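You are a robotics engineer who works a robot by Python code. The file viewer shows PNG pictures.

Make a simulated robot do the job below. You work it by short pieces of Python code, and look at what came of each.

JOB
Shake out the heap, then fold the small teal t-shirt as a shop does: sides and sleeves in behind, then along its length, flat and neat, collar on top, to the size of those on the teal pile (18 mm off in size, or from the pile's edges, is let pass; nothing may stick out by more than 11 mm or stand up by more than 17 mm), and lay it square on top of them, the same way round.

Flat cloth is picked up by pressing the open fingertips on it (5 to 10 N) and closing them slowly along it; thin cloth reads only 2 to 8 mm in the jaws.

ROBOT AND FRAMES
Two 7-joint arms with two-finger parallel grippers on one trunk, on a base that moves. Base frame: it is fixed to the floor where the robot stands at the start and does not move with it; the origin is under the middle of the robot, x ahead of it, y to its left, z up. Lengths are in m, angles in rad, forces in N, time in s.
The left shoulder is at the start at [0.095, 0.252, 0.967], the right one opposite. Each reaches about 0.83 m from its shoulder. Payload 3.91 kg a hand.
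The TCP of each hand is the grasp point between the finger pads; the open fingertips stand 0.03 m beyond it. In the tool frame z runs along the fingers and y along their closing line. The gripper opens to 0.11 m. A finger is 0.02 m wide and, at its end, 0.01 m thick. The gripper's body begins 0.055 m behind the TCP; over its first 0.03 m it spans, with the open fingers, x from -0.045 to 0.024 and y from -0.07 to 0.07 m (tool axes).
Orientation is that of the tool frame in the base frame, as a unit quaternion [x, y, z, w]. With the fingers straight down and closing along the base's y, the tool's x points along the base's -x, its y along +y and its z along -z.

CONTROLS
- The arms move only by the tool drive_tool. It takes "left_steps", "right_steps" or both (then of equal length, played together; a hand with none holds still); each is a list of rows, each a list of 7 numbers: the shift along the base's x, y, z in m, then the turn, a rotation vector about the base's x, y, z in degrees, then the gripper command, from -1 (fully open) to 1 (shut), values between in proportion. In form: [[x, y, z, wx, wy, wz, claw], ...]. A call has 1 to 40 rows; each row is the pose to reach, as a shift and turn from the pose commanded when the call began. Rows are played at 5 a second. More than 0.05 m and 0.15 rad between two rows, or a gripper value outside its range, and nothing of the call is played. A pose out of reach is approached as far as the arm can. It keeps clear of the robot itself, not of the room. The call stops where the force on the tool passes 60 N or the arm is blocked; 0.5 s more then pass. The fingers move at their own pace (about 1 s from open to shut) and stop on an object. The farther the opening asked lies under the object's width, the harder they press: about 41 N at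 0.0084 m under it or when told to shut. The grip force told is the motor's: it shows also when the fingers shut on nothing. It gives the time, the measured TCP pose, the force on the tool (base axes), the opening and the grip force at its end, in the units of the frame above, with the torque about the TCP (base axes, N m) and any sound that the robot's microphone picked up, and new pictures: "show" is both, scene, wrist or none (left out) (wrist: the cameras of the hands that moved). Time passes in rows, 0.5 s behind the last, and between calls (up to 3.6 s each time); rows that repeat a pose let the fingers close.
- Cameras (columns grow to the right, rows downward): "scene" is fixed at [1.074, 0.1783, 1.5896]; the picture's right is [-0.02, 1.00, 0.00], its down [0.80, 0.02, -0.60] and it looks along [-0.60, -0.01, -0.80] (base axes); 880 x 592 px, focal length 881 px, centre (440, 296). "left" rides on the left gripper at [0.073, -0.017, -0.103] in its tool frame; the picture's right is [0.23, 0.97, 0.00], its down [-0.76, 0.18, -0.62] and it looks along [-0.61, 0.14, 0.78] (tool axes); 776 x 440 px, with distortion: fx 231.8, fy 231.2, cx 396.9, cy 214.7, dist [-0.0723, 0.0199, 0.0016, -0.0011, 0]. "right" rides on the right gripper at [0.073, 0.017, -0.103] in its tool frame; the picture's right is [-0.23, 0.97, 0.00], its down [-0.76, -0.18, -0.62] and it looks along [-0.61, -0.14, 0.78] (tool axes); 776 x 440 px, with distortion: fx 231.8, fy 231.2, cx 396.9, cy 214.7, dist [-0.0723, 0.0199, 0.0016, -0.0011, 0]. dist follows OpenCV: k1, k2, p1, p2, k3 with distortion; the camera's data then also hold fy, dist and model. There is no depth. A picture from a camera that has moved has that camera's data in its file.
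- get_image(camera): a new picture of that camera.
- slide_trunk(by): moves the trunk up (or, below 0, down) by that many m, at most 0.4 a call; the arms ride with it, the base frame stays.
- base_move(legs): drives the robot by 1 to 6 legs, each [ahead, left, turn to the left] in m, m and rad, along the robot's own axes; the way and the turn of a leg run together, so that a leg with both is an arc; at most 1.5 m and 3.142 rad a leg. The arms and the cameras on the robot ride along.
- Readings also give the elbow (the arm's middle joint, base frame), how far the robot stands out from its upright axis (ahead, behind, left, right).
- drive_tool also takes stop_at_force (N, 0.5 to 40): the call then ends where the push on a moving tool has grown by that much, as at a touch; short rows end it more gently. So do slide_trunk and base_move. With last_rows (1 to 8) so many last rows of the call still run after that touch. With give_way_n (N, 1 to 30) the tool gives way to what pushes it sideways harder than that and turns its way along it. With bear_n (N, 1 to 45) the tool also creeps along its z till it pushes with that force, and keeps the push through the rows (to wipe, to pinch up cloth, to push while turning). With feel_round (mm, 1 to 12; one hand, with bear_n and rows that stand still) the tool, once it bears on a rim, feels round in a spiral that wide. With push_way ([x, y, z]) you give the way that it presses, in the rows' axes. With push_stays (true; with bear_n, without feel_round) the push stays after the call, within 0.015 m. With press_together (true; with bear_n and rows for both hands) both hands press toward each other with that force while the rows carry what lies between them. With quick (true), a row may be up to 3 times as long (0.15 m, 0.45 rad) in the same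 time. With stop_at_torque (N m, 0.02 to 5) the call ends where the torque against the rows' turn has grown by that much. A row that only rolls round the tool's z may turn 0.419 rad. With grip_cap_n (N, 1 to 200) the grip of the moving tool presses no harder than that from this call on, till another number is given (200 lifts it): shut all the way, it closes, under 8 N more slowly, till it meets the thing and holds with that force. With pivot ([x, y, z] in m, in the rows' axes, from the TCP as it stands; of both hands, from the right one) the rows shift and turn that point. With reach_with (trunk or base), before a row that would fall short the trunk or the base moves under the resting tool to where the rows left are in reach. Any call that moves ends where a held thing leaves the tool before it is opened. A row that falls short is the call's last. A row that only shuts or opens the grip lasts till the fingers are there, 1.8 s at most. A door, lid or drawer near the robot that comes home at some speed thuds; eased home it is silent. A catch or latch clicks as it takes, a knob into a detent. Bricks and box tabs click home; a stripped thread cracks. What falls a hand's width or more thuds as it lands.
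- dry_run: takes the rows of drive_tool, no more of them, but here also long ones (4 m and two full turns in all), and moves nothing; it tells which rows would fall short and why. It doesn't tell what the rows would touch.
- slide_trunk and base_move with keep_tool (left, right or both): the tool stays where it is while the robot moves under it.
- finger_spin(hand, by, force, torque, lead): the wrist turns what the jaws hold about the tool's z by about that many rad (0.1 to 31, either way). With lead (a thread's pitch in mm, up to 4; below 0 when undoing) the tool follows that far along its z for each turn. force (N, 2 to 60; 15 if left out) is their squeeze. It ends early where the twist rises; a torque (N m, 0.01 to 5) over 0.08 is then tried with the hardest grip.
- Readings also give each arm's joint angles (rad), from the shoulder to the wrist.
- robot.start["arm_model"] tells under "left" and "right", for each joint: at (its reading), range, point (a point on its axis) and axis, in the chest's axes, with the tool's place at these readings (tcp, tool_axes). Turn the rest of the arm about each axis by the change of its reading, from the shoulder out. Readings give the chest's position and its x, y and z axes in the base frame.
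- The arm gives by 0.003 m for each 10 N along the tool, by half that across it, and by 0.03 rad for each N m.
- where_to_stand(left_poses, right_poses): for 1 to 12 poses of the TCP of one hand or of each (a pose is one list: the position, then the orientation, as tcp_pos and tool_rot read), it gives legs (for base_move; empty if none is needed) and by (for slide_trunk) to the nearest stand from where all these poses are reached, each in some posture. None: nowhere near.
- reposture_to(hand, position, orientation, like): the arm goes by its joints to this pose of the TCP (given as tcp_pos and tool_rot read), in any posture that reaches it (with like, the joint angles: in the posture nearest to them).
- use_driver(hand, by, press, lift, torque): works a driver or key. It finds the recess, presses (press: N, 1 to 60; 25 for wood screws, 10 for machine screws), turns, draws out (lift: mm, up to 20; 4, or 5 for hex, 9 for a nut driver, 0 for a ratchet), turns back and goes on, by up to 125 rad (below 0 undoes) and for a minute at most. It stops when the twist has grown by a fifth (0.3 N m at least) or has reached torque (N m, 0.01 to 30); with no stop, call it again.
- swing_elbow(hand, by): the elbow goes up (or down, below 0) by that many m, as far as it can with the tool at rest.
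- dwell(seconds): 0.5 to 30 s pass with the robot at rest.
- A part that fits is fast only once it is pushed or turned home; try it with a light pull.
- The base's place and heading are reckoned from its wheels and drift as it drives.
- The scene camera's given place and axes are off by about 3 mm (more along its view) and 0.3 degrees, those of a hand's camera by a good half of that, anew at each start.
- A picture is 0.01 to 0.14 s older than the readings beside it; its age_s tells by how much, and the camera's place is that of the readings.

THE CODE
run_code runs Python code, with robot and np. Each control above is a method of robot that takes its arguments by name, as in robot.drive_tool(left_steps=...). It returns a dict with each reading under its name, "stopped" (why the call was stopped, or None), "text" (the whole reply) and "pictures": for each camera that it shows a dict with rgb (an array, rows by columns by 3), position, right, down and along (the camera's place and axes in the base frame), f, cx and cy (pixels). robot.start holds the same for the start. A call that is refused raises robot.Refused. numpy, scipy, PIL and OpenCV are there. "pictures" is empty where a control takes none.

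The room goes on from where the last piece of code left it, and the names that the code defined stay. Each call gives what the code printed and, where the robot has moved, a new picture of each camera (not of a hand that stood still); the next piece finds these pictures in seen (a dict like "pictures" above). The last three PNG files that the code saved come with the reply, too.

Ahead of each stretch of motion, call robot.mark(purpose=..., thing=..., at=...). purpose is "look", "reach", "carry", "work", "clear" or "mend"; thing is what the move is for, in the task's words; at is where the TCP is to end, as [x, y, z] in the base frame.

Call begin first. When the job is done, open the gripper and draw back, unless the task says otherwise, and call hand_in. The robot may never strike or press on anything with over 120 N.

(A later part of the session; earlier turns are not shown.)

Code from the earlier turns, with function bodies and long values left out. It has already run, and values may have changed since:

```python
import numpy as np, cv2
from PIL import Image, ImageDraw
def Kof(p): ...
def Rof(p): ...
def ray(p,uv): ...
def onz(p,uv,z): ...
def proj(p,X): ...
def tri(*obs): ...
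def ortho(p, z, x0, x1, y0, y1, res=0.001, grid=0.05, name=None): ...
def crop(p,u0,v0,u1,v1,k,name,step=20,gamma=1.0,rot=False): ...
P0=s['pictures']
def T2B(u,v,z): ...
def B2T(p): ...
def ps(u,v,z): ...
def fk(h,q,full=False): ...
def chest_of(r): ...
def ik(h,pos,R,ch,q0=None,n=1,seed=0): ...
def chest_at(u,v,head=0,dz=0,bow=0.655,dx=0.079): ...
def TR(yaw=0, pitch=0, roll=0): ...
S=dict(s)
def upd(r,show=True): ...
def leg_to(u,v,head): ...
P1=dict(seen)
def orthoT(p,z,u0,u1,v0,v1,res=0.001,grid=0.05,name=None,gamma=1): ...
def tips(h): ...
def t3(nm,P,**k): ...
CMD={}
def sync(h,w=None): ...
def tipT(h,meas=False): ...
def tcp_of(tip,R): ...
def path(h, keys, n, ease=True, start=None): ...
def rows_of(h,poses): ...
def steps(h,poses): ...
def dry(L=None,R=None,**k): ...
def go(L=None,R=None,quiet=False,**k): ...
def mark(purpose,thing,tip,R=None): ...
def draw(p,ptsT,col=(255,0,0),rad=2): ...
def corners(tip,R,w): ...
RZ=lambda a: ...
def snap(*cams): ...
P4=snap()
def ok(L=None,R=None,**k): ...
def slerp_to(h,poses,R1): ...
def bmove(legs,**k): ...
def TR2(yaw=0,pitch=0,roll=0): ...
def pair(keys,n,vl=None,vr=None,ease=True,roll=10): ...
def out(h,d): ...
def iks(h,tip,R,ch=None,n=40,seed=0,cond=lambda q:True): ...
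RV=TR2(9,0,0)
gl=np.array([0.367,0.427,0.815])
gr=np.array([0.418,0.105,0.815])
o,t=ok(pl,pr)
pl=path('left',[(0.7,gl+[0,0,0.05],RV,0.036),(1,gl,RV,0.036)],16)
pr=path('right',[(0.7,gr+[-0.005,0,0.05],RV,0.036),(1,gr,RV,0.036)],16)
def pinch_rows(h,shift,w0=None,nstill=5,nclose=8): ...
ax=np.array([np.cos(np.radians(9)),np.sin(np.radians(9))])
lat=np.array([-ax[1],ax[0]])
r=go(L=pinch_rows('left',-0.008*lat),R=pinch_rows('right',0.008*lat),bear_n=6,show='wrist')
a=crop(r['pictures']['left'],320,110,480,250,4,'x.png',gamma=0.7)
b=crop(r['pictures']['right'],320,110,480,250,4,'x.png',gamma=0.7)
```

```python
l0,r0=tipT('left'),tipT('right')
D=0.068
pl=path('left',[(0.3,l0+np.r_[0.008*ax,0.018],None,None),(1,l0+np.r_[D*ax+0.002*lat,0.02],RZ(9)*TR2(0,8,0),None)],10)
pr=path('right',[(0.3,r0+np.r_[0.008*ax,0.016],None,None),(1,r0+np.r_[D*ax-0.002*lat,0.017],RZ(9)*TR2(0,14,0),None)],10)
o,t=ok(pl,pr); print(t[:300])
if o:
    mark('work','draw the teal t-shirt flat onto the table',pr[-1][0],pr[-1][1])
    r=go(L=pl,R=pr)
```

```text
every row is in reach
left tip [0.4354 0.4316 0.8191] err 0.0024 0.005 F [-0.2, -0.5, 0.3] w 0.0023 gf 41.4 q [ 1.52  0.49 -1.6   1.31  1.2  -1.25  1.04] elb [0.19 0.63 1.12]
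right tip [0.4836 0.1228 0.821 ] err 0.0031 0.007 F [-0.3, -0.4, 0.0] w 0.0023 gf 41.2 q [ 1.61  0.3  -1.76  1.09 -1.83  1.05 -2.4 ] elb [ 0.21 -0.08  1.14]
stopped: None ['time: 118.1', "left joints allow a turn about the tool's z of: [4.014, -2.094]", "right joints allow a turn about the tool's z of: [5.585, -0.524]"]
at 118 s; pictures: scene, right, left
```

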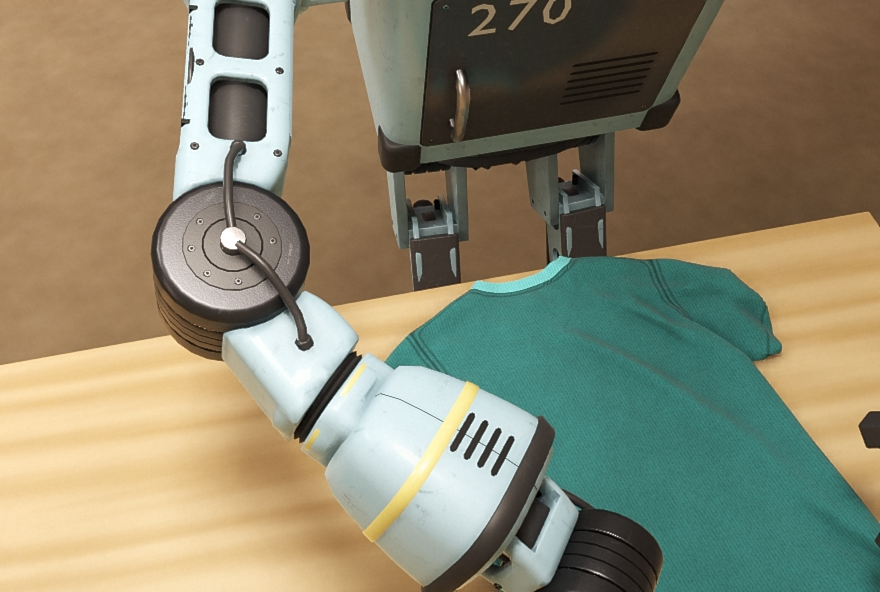

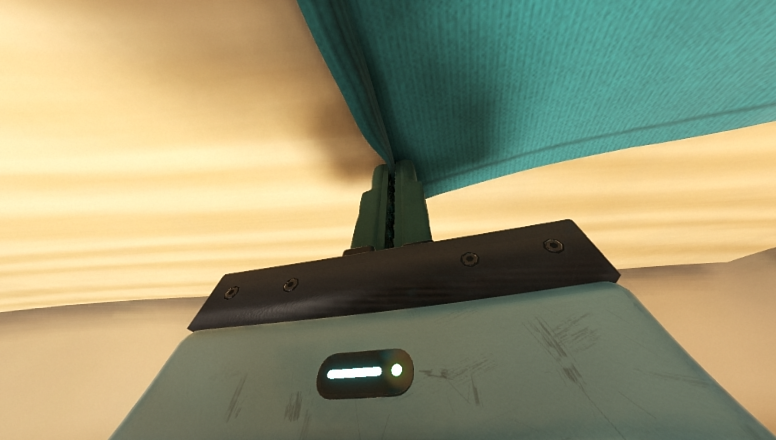

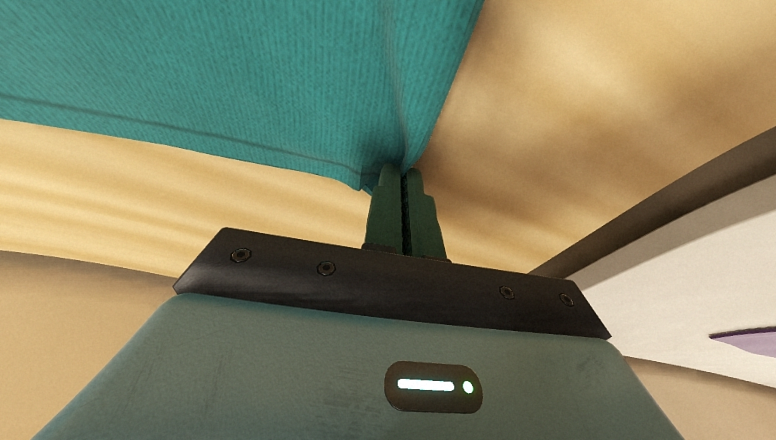

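```python
sync('left');sync('right')
P15=snap()
orthoT(P15['scene'],0.809,-0.05,0.45,-0.05,0.55,res=0.0006,name='a.png',gamma=0.85)
crop(P4['right'],65,240,235,375,6,'b.png',step=10,gamma=0.8)
crop(P1['right'],180,175,300,270,8,'c.png',step=10,gamma=0.8)
```

```text
at 118 s; pictures: a.png, b.png, c.png
```

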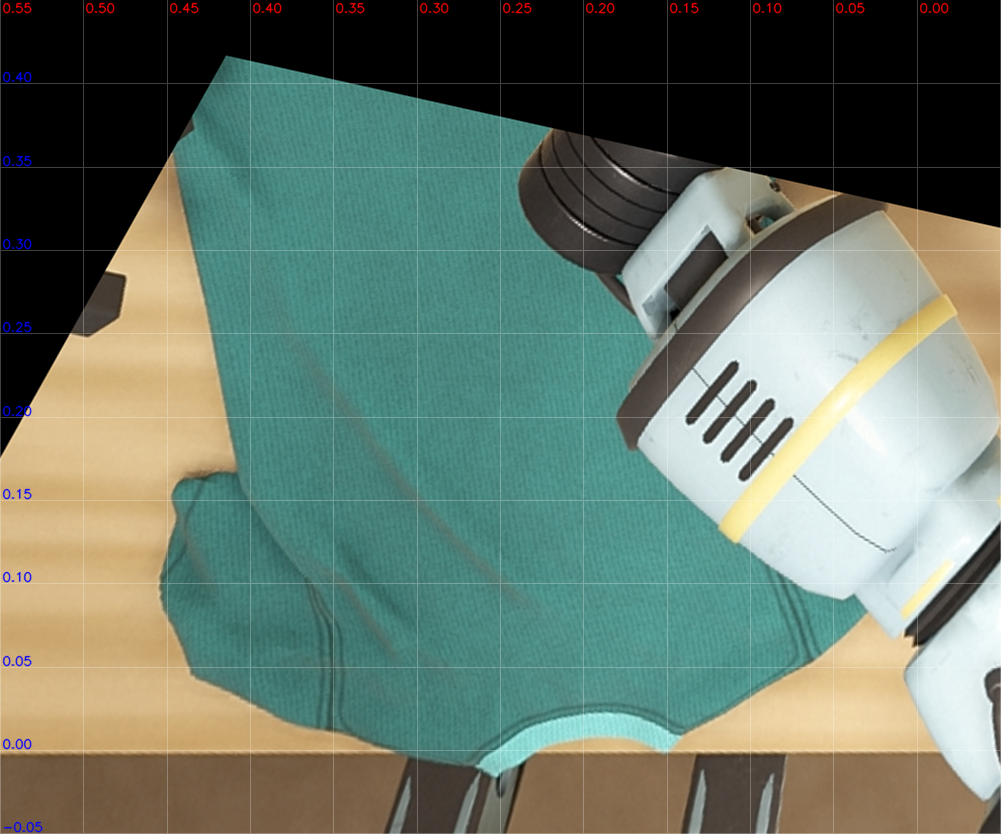

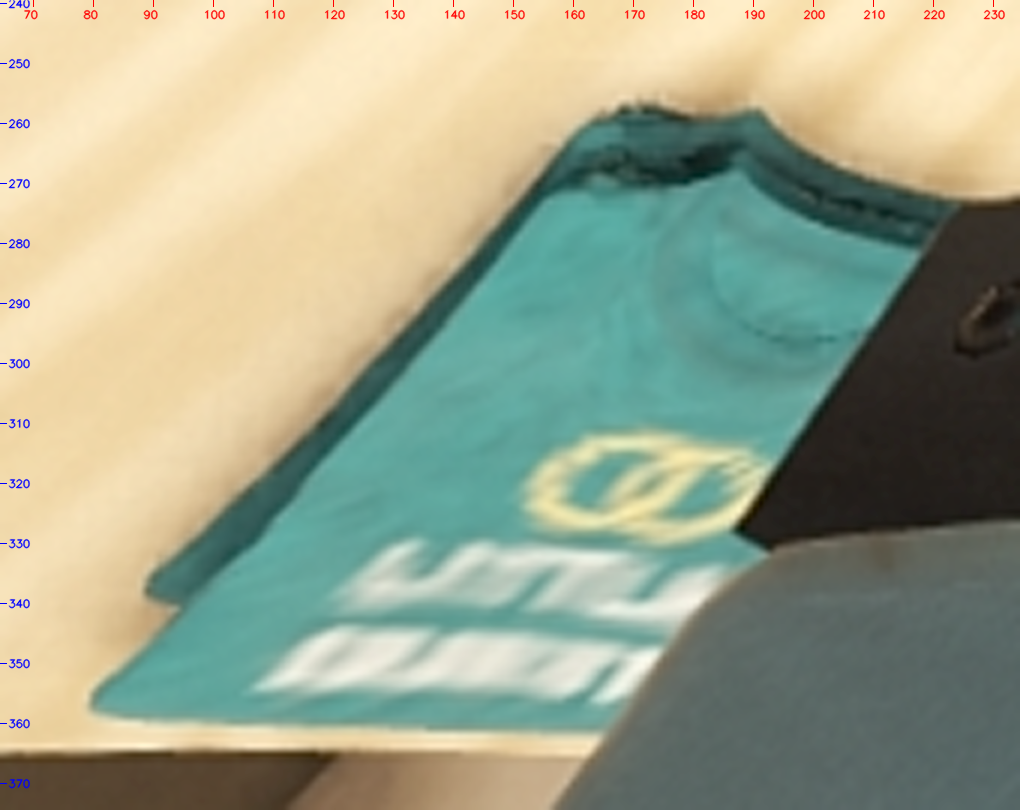

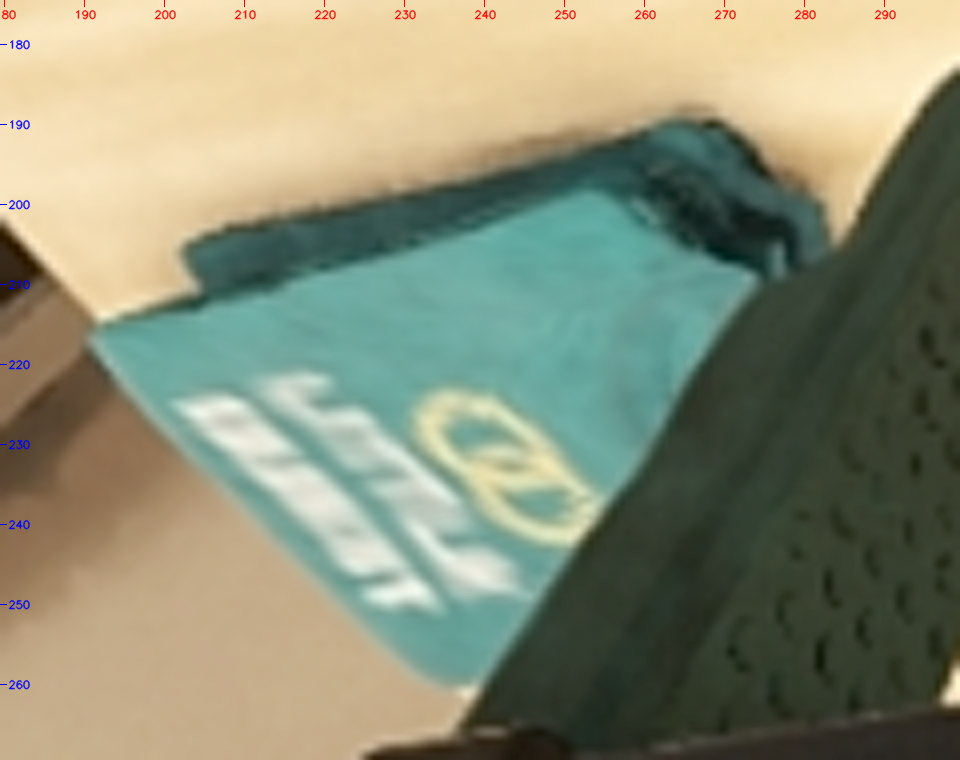

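```python
PP={'a':P1['right'],'b':P4['right'],'c':P0['left']}
t3('top near fold',PP,a=(190.5,216.5),b=(79.5,357.5))
t3('top near collar',PP,a=(254,198),b=(155,272),c=(78,257))
t3('neck tip',PP,b=(188,267),c=(112,268))
t3('ring',PP,a=(242,233),b=(173,320),c=(74,284))
t3('far fold',PP,a=(234,260),c=(68,306))
t3('bot near fold',PP,a=(202,205),b=(89,338),c=(10,250))
t3('bot near collar',PP,a=(264,190),b=(163,260),c=(108,244))
ims=[orthoT(PP[k],0.855,0.28,0.6,-0.64,-0.3,res=0.001,grid=0.05) for k in 'abc']
Image.fromarray(cv2.resize(np.hstack(ims),None,fx=1.3,fy=1.3,interpolation=cv2.INTER_CUBIC)).save('a.png')
```

```text
top near fold [ 0.3232 -0.5754  0.8703] [0.0021, 0.0021]
top near collar [ 0.3176 -0.3801  0.8584] [0.0025, 0.0017, 0.0032]
neck tip [ 0.3624 -0.3467  0.8545] [0.0028, 0.0028]
ring [ 0.4141 -0.4803  0.8602] [0.0065, 0.0023, 0.0052]
far fold [ 0.5146 -0.5901  0.8582] [0.0056, 0.0056]
bot near fold [ 0.3248 -0.5735  0.8213] [0.006, 0.001, 0.0069]
bot near collar [ 0.3253 -0.3759  0.8112] [0.0065, 0.0031, 0.0061]
at 118 s; pictures: a.png
```

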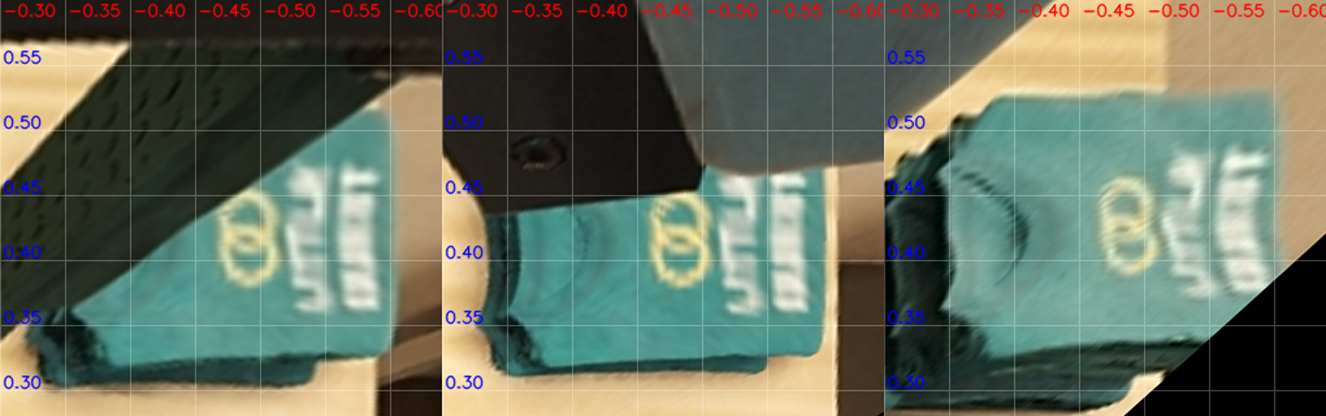

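```python
l0,r0=tipT('left'),tipT('right')
l1=l0+np.r_[0.025*ax,-0.003]; r1=r0+np.r_[0.025*ax,-0.006]
Rr1=RZ(9)*TR2(0,16,0); Rl1=RZ(9)*TR2(0,10,0)
pl=path('left',[(1,l1,Rl1,None)],4); pr=path('right',[(1,r1,Rr1,None)],4)
pr+=[(r1-np.r_[0.004*lat,0],Rr1,0.02),(r1-np.r_[0.008*lat,-0.003],Rr1,0.028),(r1+np.r_[-0.012*lat,0.02],Rr1,0.032)]
RS_=TR2(10,0,0)
hov=np.array([0.10,0.44,0.90])
pr+=path('right',[(0.25,(0.45,0.125,0.92),None,0.038),(0.7,(0.19,0.28,0.95),RS_,None),(1,hov,RS_,None)],22,start=pr[-1])
pl+=[pl[-1]]*(len(pr)-len(pl))
o,t=ok(pl,pr); print(t[:400],steps('right',pr))
if o:
    mark('reach','the left sleeve of the teal t-shirt',hov,RS_)
    r=go(L=pl,R=pr)
```

```text
right hand would fall short: row 28, 29 (row 28: the arm would meet the robot's body; short by 0.009 m and 0.0 rad; no clear posture reaches the last pose from here; it does with the base 0.0 m ahead and 0.1 to the left; it does with the tool turned by [0.087, 0.244, 0.0] rad about the base axes; with reach_with the robot looks for a place from which the rows are in reach) (np.float64(0.0468600792894048), 0.03705164625022731)
at 118 s; pictures: scene
```

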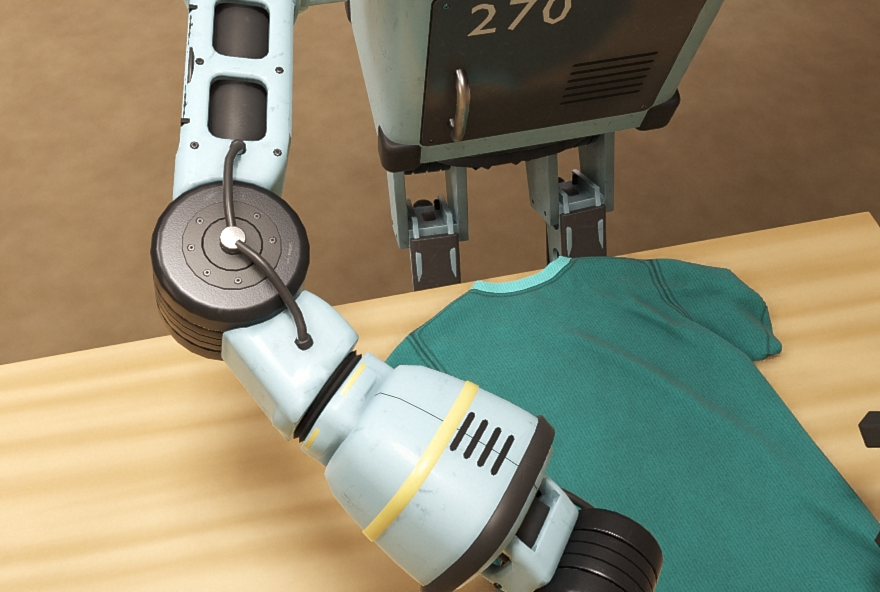

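```python
def TS(pitch=0,roll=0,yaw=0): return RZ(9)*TR2(yaw,pitch,roll)
for pit,rol in[(-12,0),(-18,0),(-25,0)]:
    Rn=TS(pit,rol)
    R_=[(r1,Rr1,0),(np.array([0.45,0.125,0.92]),Rr1,0.04),(np.array([0.2,0.28,0.95]),Rn,0.04),(np.array([0.105,0.447,0.88]),Rn,0.04),(np.array([0.105,0.447,0.806]),Rn,0.04),(np.array([0.11,0.41,0.90]),Rn,0),(np.array([0.125,0.32,0.935]),TS(pit/2,10),0),(np.array([0.145,0.195,0.83]),TS(0,35),0)]
    L_=[(l1,Rl1,0)]*5+[(l1+np.r_[-0.02*lat,0.04],TS(12,0),0),(l1+np.r_[-0.075*lat,0.06],TS(15,10),0),(l1+np.r_[-0.145*lat,0.005],TS(25,25),0)]
    print(pit,ok(L_,R_)[1][:420])
```

```text
-12 right hand would fall short: row 4, 5, 6 (row 4: the arm would meet the robot's body; short by 0.028 m and 0.0 rad; another posture of the arm reaches the last pose; with reach_with the robot looks for a place from which the rows are in reach)
-18 right hand would fall short: row 4, 5, 6 (row 4: the arm would meet the robot's body; short by 0.031 m and 0.0 rad; another posture of the arm reaches the last pose; with reach_with the robot looks for a place from which the rows are in reach)
-25 right hand would fall short: row 4, 5, 6 (row 4: the arm would meet the robot's body; short by 0.036 m and 0.0 rad; another posture of the arm reaches the last pose; with reach_with the robot looks for a place from which the rows are in reach)
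at 118 s; pictures: scene
```

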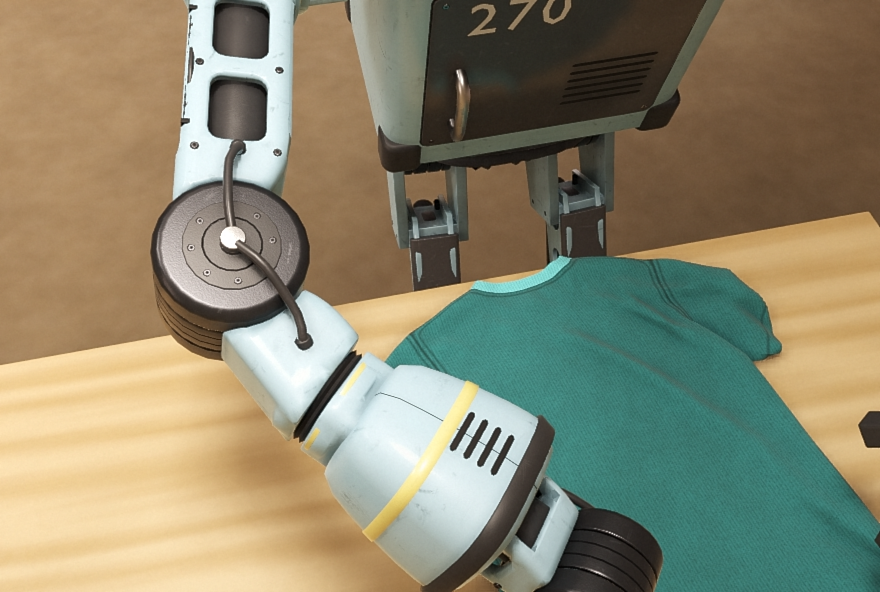

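```python
def virt(poses,du,dv,dth=0):
    x,y,_=S['robot x, y, heading']; b=B2T([x,y,0]); Q=RZ(-dth)
    return [(b+Q.apply(np.array(p)-b-[du,dv,0]),Q*R,w) for p,R,w in poses]
Rn=TS(0,0)
R_=[(r1,TS(30,0),0),(np.array([0.45,0.125,0.92]),TS(30,0),0.04),(np.array([0.2,0.28,0.95]),Rn,0.04),(np.array([0.105,0.447,0.88]),Rn,0.04),(np.array([0.105,0.447,0.806]),Rn,0.04),(np.array([0.11,0.41,0.90]),Rn,0),(np.array([0.125,0.32,0.935]),TS(0,10),0),(np.array([0.145,0.195,0.83]),TS(0,35),0)]
L_=[(l1,TS(20),0)]*5+[(l1+np.r_[-0.02*lat,0.04],TS(22,0),0),(l1+np.r_[-0.075*lat,0.06],TS(28,10),0),(l1+np.r_[-0.145*lat,0.005],TS(35,20),0)]
for du,dv,dth in[(-0.04,0,0),(-0.07,0,0),(-0.03,0.05,0),(0,0.08,0),(-0.05,0.05,0),(0,0.03,10),(-0.05,0.05,-10)]:
    print(du,dv,dth,ok(virt(L_,du,dv,dth),virt(R_,du,dv,dth))[1][:150])
```

```text
-0.04 0 0 right hand would fall short: row 4, 5, 6 (row 4: the arm would meet the robot's body; short by 0.019 m and 0.0 rad; another posture of the arm reaches
-0.07 0 0 left hand would fall short: row 8 (row 8: the arm is stretched; short by 0.031 m and 0.07 rad; the last pose is in reach with the trunk moved by -0.15
-0.03 0.05 0 left hand would fall short: row 8 (row 8: the arm is stretched; short by 0.024 m and 0.052 rad; the last pose is in reach with the trunk moved by -0.1
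0 0.08 0 left hand would fall short: row 8 (row 8: the arm would meet the robot's body; short by 0.024 m and 0.052 rad; the last pose is in reach with the trun
-0.05 0.05 0 left hand would fall short: row 8 (row 8: the arm would meet the robot's body; short by 0.042 m and 0.087 rad; the last pose is in reach with the trun
0 0.03 10 left hand would fall short: row 8 (row 8: the arm would meet the robot's body; short by 0.043 m and 0.087 rad; no clear posture reaches the last pose 
-0.05 0.05 -10 right hand would fall short: row 4, 5, 6 (row 4: the arm would meet the robot's body; short by 0.028 m and 0.0 rad; another posture of the arm reaches
at 118 s; pictures: scene
```

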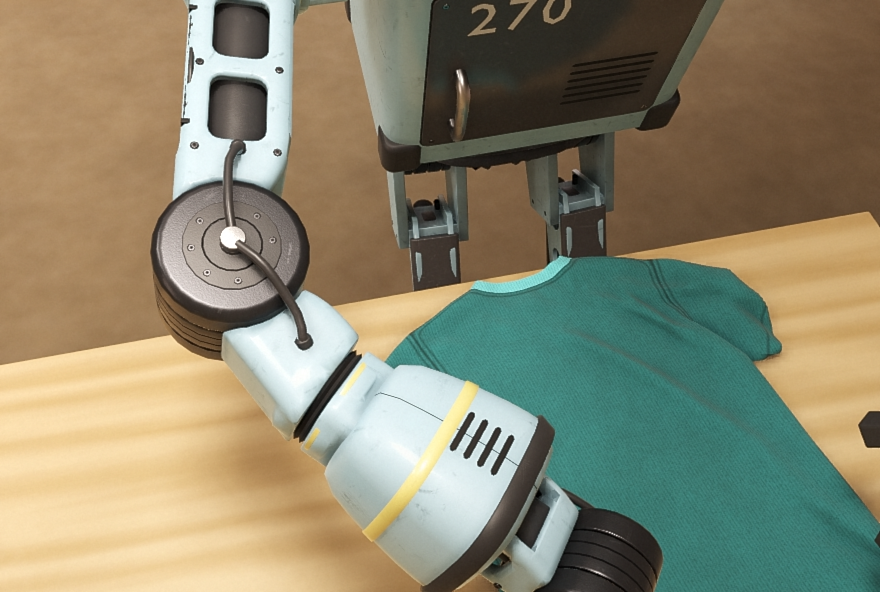

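```python
L_=[(l1,TS(20),0)]*5+[(l1+np.r_[-0.02*lat,0.04],TS(25,0),0),(l1+np.r_[-0.075*lat,0.06],TS(33,0),0),(l1+np.r_[-0.145*lat,0.005],TS(40,3),0)]
for du,dv,dth in[(-0.03,0.04,0),(-0.03,0.06,0),(-0.045,0.04,0),(-0.02,0.06,0),(-0.06,0.02,0)]:
    print(du,dv,dth,ok(virt(L_,du,dv,dth),virt(R_,du,dv,dth))[1][:350])
```

```text
-0.03 0.04 0 every row is in reach
-0.03 0.06 0 every row is in reach
-0.045 0.04 0 every row is in reach
-0.02 0.06 0 every row is in reach
-0.06 0.02 0 every row is in reach
at 118 s; pictures: scene
```

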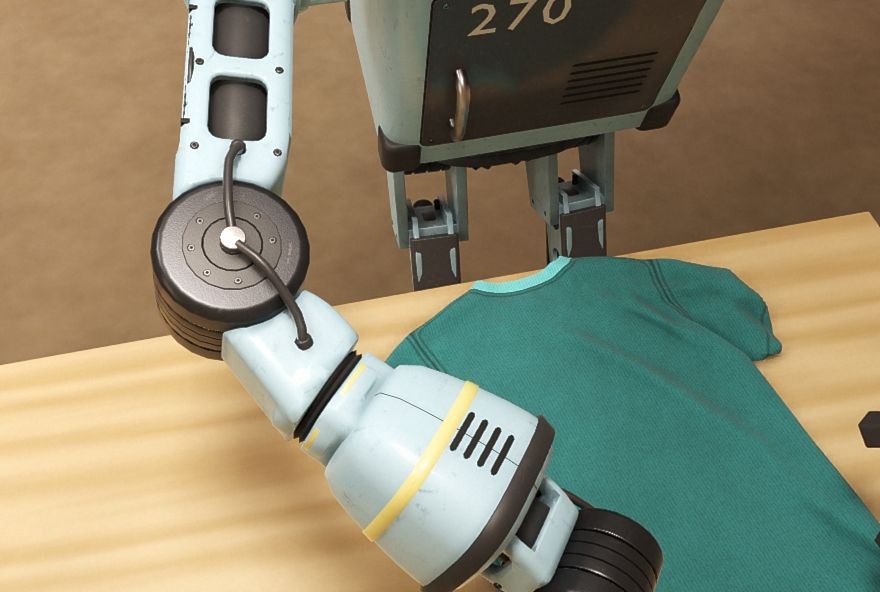

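```python
pl=path('left',[(1,l1,TS(12),None)],4); pr=path('right',[(1,r1,Rr1,None)],4)
pr+=[(r1-np.r_[0.004*lat,0],Rr1,0.02),(r1-np.r_[0.008*lat,-0.003],Rr1,0.028),(r1+np.r_[-0.012*lat,0.02],Rr1,0.032)]
pr+=path('right',[(0.35,(0.47,0.125,0.90),None,0.04),(1,(0.27,0.23,0.95),TS(0),None)],12,start=pr[-1])
pl+=[pl[-1]]*(len(pr)-len(pl))
o,t=ok(pl,pr); print(t[:400],steps('right',pr))
if o:
    mark('work','draw the teal t-shirt flat onto the table',r1,Rr1)
    r=go(L=pl[:4],R=pr[:4],quiet=True)
    mark('reach','the left sleeve of the teal t-shirt',hov,RS_)
    r=go(R=pr[4:])
    r=bmove([[-0.03,0.05,0]],keep_tool='left')
    P16=snap()
    orthoT(P16['scene'],0.809,-0.05,0.45,-0.05,0.55,res=0.0006,name='a.png',gamma=0.85)
```

```text
every row is in reach (np.float64(0.03724360073763984), 0.046689002044854495)
stopped: None ['time: 119.5', "left joints allow a turn about the tool's z of: [4.014, -2.094]", "right joints allow a turn about the tool's z of: [5.934, -0.524]"]
right tip [0.2699 0.2289 0.9495] err 0.0012 0.003 F [0.4, -0.5, 0.2] w 0.0388 gf 0.1 q [ 1.82  0.29 -1.7   1.81 -1.63  1.45 -1.78] elb [ 0.23 -0.07  1.21]
stopped: None ['time: 123.0', "right joints allow a turn about the tool's z of: [4.712, -1.222]"]
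left [0.4619 0.4331 0.816 ] [0.0, -0.5, -0.2] 0.0023
right [0.2416 0.2772 0.9495] [0.2, -0.2, 0.2] 0.0388
base [-0.1629  0.2953  0.    ] -0.13264790147905517 stopped None
at 125 s; pictures: scene, right, left, a.png
```

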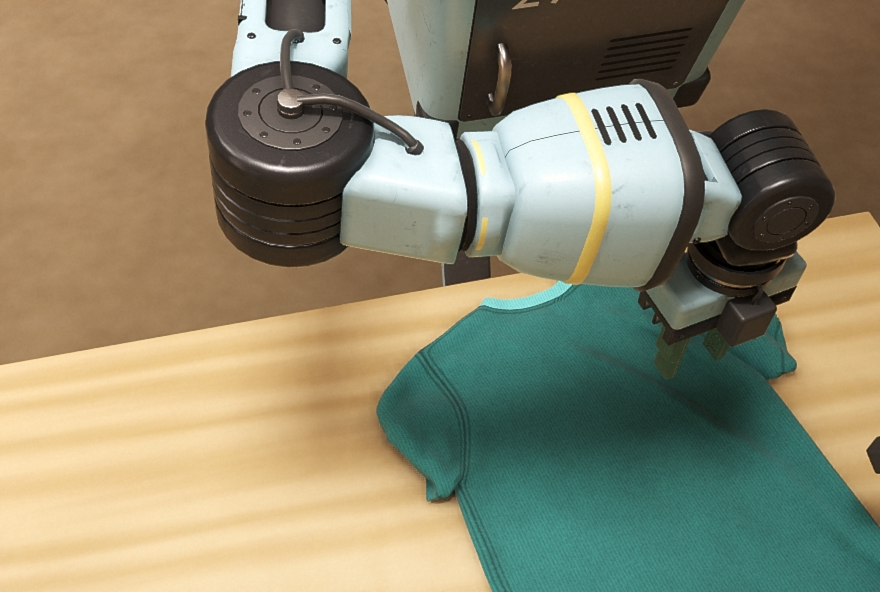

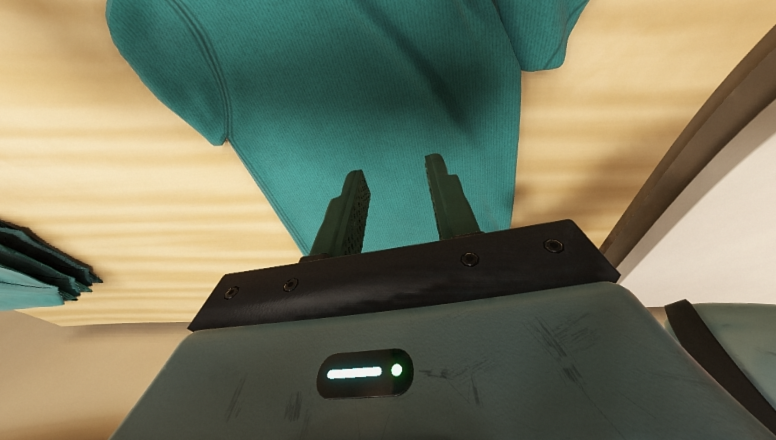

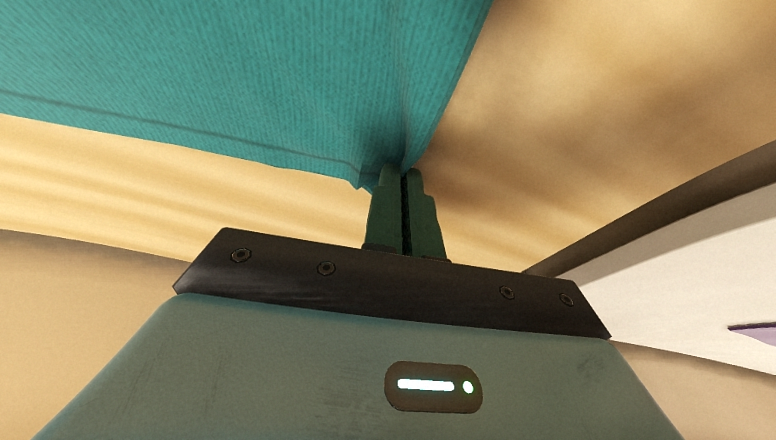

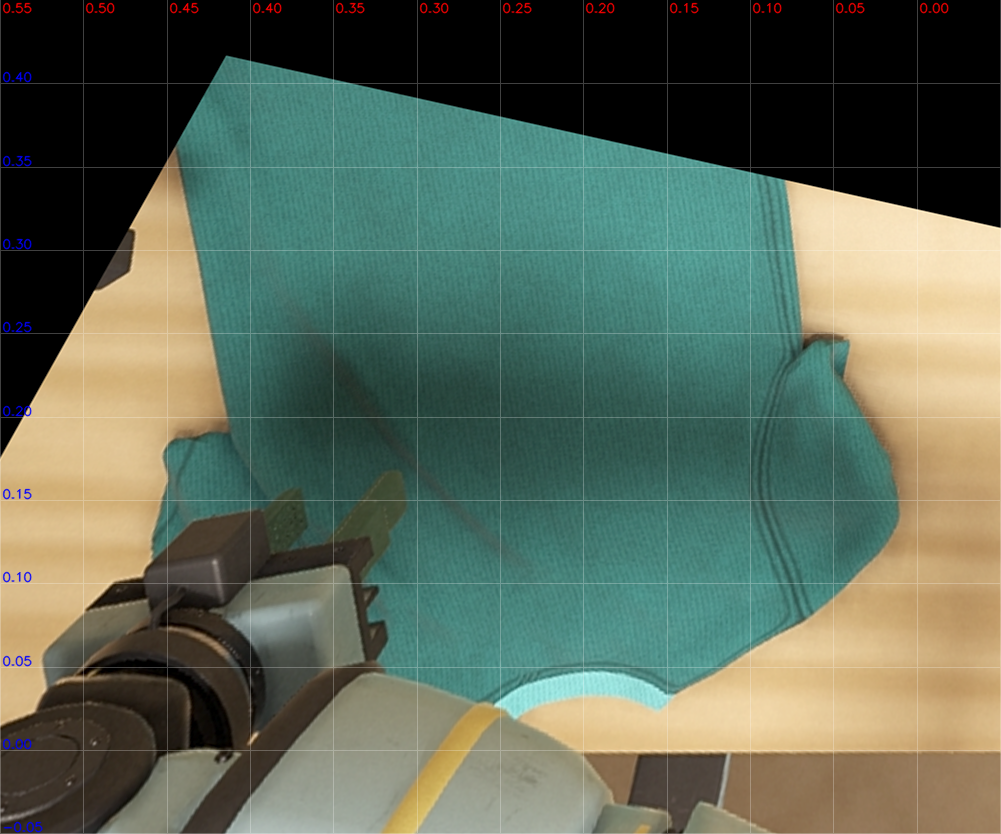

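```python
hov=np.array([0.115,0.452,0.865])
pr=path('right',[(0.6,(0.14,0.42,0.915),None,0.04),(1,hov,TS(0),0.04)],12)
o,t=ok(None,pr+[(hov-[0,0,0.06],TS(0),0.04)]); print(t[:300])
if o:
    r=go(R=pr)
    P17=snap()
    orthoT(P17['right'],0.811,0.02,0.3,0.28,0.54,res=0.0003,grid=0.02,name='a.png',gamma=0.8)
```

```text
every row is in reach
right tip [0.1148 0.4522 0.8652] err 0.0005 0.005 F [0.3, -0.3, 0.4] w 0.0388 gf 0.1 q [ 1.64 -0.26 -1.82  1.56 -1.78  1.38 -1.43] elb [0.17 0.16 1.15]
stopped: None ['time: 127.9', "right joints allow a turn about the tool's z of: [4.712, -1.571]"]
at 128 s; pictures: scene, right, a.png
```

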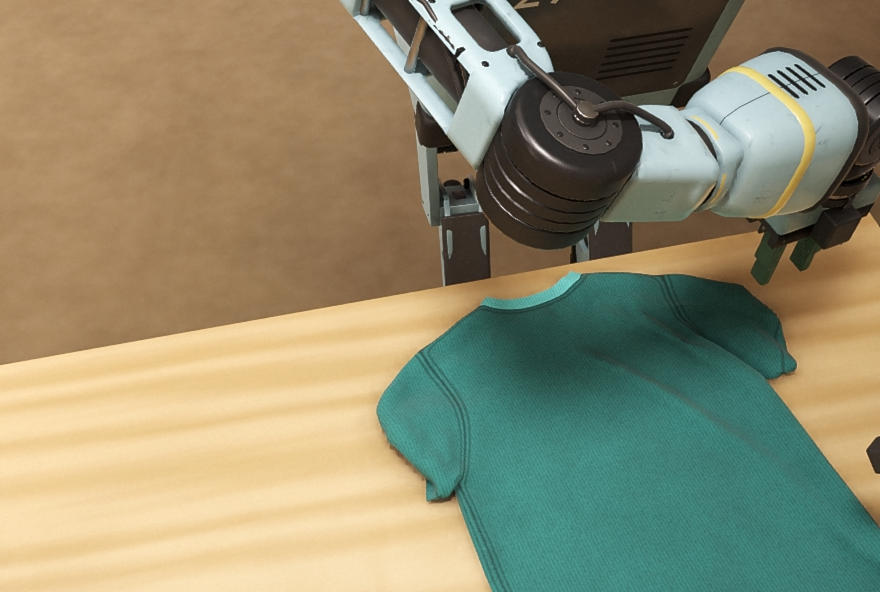

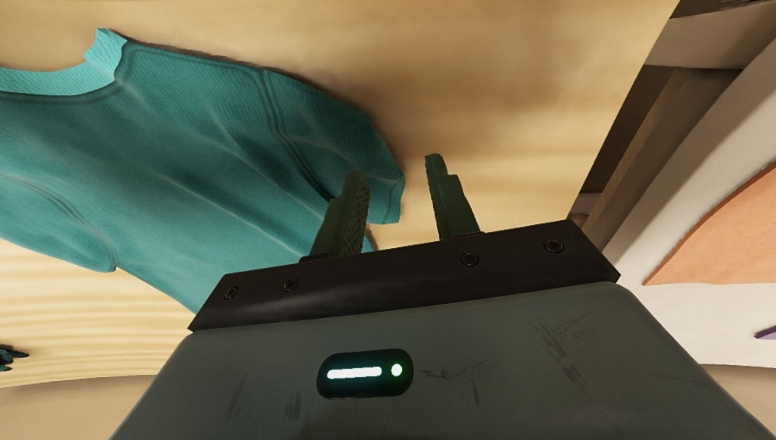

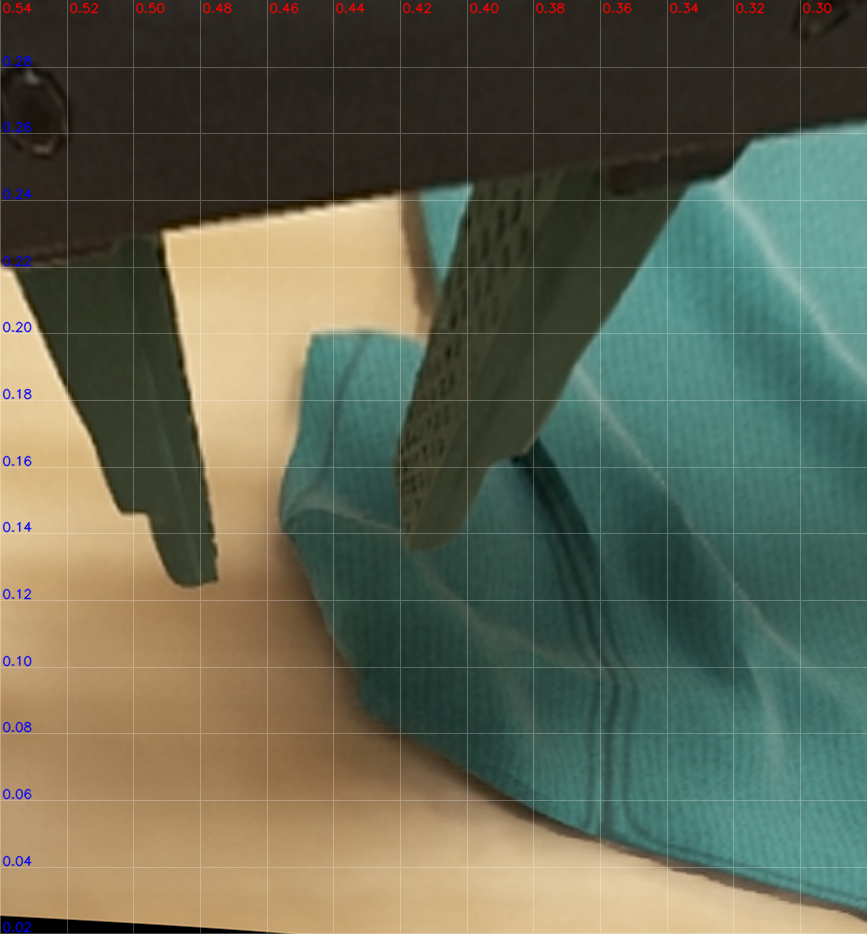

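```python
g=np.array([0.146,0.451,0.813])
mark('reach','the left sleeve of the teal t-shirt',g,TS(0))
r=go(R=path('right',[(0.55,g+[-0.004,0,0.028],None,None),(1,g,TS(0),0.04)],6),show='wrist')
a=crop(r['pictures']['right'],300,90,500,250,3,'x.png',gamma=0.7)
mark('work','pinch the left sleeve',g,TS(0))
r=go(R=pinch_rows('right',-0.010*lat),bear_n=6,show='wrist')
b=crop(r['pictures']['right'],300,90,500,250,3,'x.png',gamma=0.7)
Image.fromarray(np.hstack([a,b])).save('x.png')
```

```text
right tip [0.1459 0.4509 0.8129] err 0.0003 0.006 F [0.1, -0.4, 0.4] w 0.0388 gf 0.2 q [ 1.56 -0.27 -1.89  1.4  -1.82  1.3  -1.55] elb [0.17 0.16 1.12]
stopped: None ['time: 129.6', "right joints allow a turn about the tool's z of: [4.887, -1.396]"]
right tip [0.1473 0.4422 0.8053] err 0.0078 0.003 F [-0.1, 0.6, 5.2] w 0.0027 gf 40.7 q [ 1.55 -0.24 -1.9   1.41 -1.83  1.28 -1.56] elb [0.17 0.15 1.12]
stopped: None ['time: 132.5', "right joints allow a turn about the tool's z of: [4.887, -1.396]"]
at 133 s; pictures: scene, right, x.png
```

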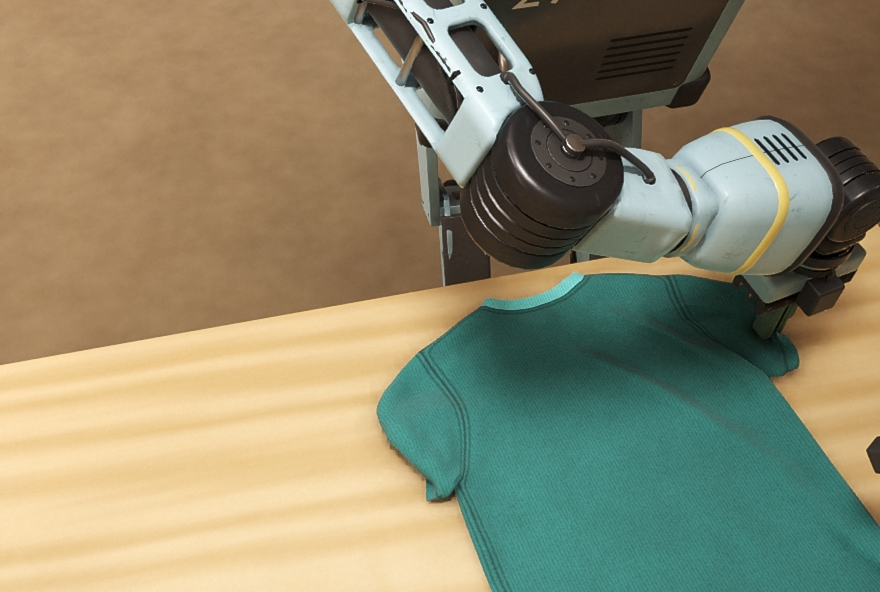

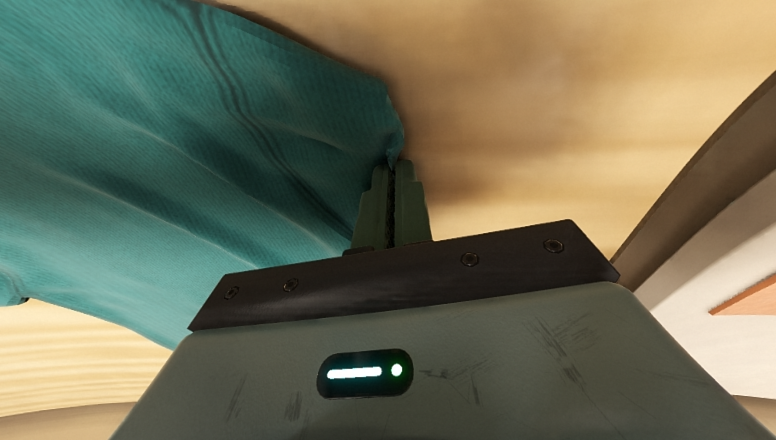

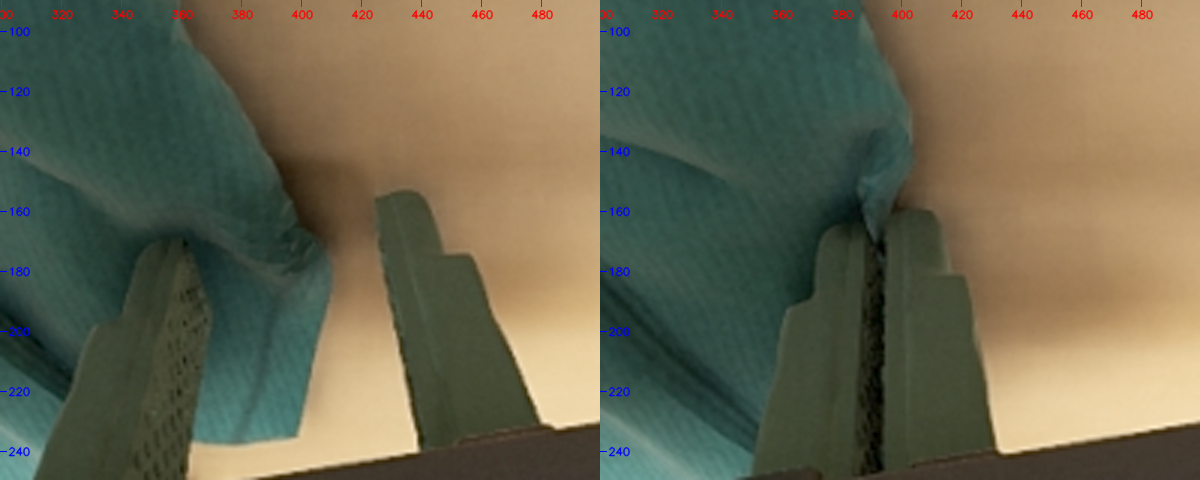

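```python
N=np.array([0.036,0.208]); TA=np.radians(9.15); ax=np.array([np.cos(TA),np.sin(TA)]); lat=np.array([-ax[1],ax[0]])
def ST(s_,t_,z): return np.r_[N+s_*ax+t_*lat,z]
def toST(p): d=np.array(p)[...,:2]-N; return np.stack([d@ax,d@lat],-1)
sn,tn=toST(tipT('right')); sf,tf=toST(tipT('left')); print(sn,tn,sf,tf)
pr=path('right',[(0.35,ST(sn,0.200,0.852),TS(0,0),None),(0.7,ST(sn,0.158,0.892),TS(0,3),None),(1,ST(sn,0.105,0.905),TS(0,8),None)],11)
pl=path('left',[(0.35,ST(sf,0.147,0.833),TS(14,0),None),(0.7,ST(sf,0.125,0.850),TS(18,2),None),(1,ST(sf,0.098,0.856),TS(22,4),None)],11)
o,t=ok(pl,pr); print(t[:300])
if o:
    mark('work','fold the left side and sleeve in',pr[-1][0],pr[-1][1])
    r=go(L=pl,R=pr)
```

```text
0.14711215081281181 0.2134758944888568 0.4562804994332543 0.15454017060705885
every row is in reach
left tip [0.4704 0.3767 0.8563] err 0.0009 0.004 F [0.1, -0.3, 0.2] w 0.0023 gf 41.3 q [ 1.58  0.17 -1.64  1.07  1.   -1.25  1.21] elb [0.19 0.57 1.13]
right tip [0.1648 0.3336 0.9032] err 0.0023 0.002 F [0.2, -0.4, 0.1] w 0.0027 gf 41.1 q [ 1.72  0.21 -1.76  1.94 -1.78  1.28 -1.54] elb [0.2  0.   1.17]
stopped: None ['time: 135.2', "left joints allow a turn about the tool's z of: [4.189, -2.443]", "right joints allow a turn about the tool's z of: [4.887, -1.396]"]
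at 135 s; pictures: scene, right, left
```

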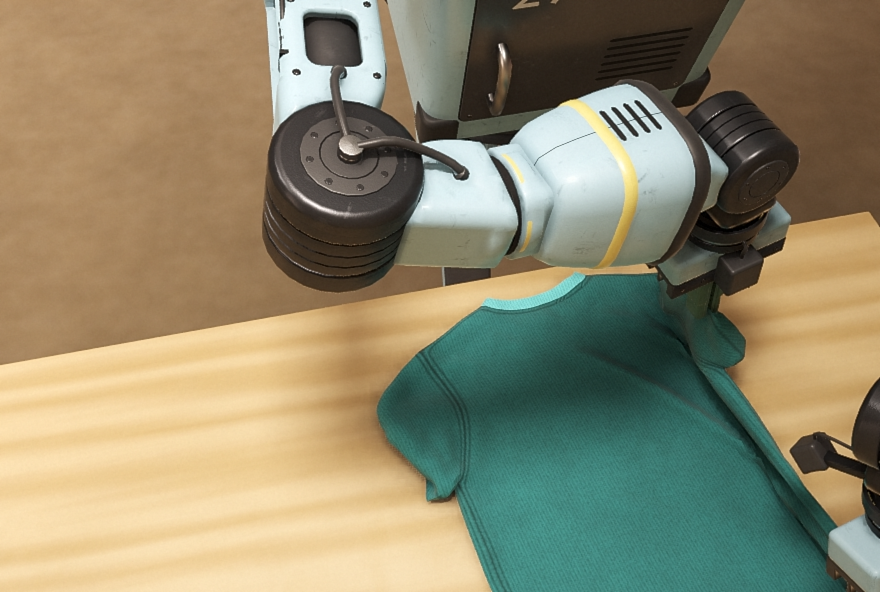

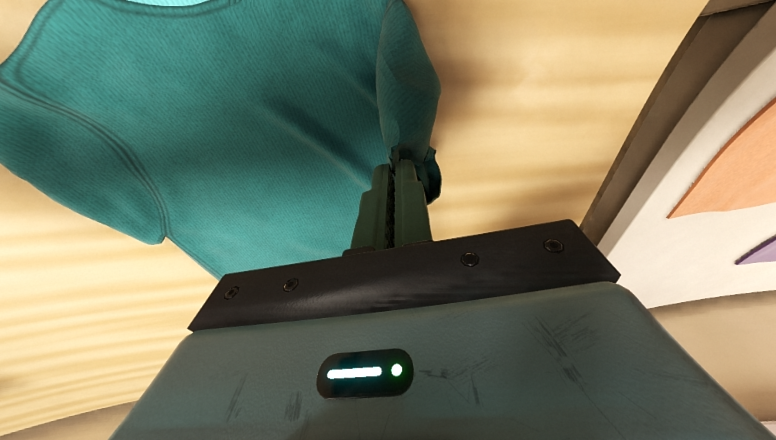

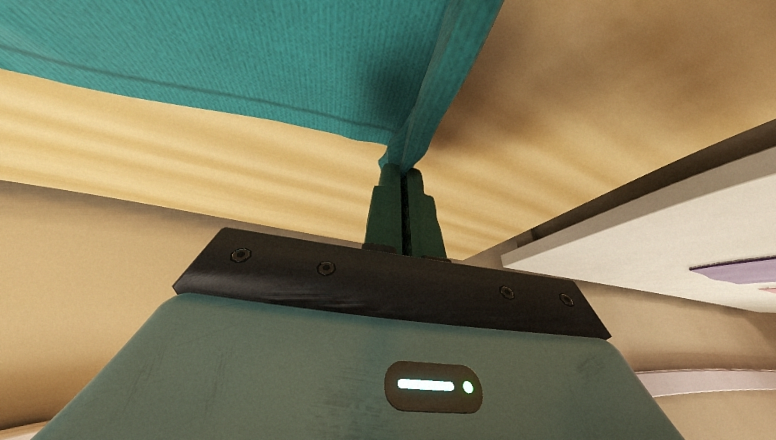

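```python
mark('work','fold the left side and sleeve in',ST(sn,-0.02,0.824),TS(0,25))
r=bmove([[0.03,-0.09,0]],keep_tool='both')
pr=path('right',[(0.35,ST(sn,0.052,0.893),TS(0,15),None),(0.7,ST(sn,0.003,0.862),TS(0,24),None),(1,ST(sn,-0.018,0.826),TS(0,30),None)],11)
for pit in(18,24,30):
    pl=path('left',[(0.35,ST(sf,0.072,0.851),TS(pit,9),None),(0.7,ST(sf,0.048,0.837),TS(pit,16),None),(1,ST(sf,0.036,0.820),TS(pit,22),None)],11)
    o,t=ok(pl,pr); print(pit,t[:300])
    if o: break
if o:
    r=go(L=pl,R=pr)
    P18=snap()
    orthoT(P18['scene'],0.812,-0.05,0.45,-0.05,0.55,res=0.0006,name='a.png',gamma=0.85)
```

```text
left [0.4698 0.3756 0.8557] [0.0, -0.5, 0.1] 0.0023
right [0.1643 0.332  0.9025] [0.6, -0.6, 0.0] 0.0027
base [-0.1348  0.201   0.    ] -0.4764225785575478 stopped None
18 every row is in reach
left tip [0.4804 0.3155 0.8205] err 0.0009 0.005 F [-0.3, -0.5, 0.0] w 0.0023 gf 40.7 q [ 1.54 -0.02 -1.73  0.77  0.99 -1.43  1.15] elb [0.21 0.42 1.12]
right tip [0.184  0.2134 0.8261] err 0.0003 0.004 F [-0.1, -1.0, -0.3] w 0.0027 gf 40.6 q [ 1.46  0.52 -1.81  2.   -1.96  0.83 -1.78] elb [ 0.18 -0.19  1.1 ]
stopped: None ['time: 141.1', "left joints allow a turn about the tool's z of: [4.189, -1.92]", "right joints allow a turn about the tool's z of: [5.585, -2.269]"]
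at 141 s; pictures: scene, right, left, a.png
```

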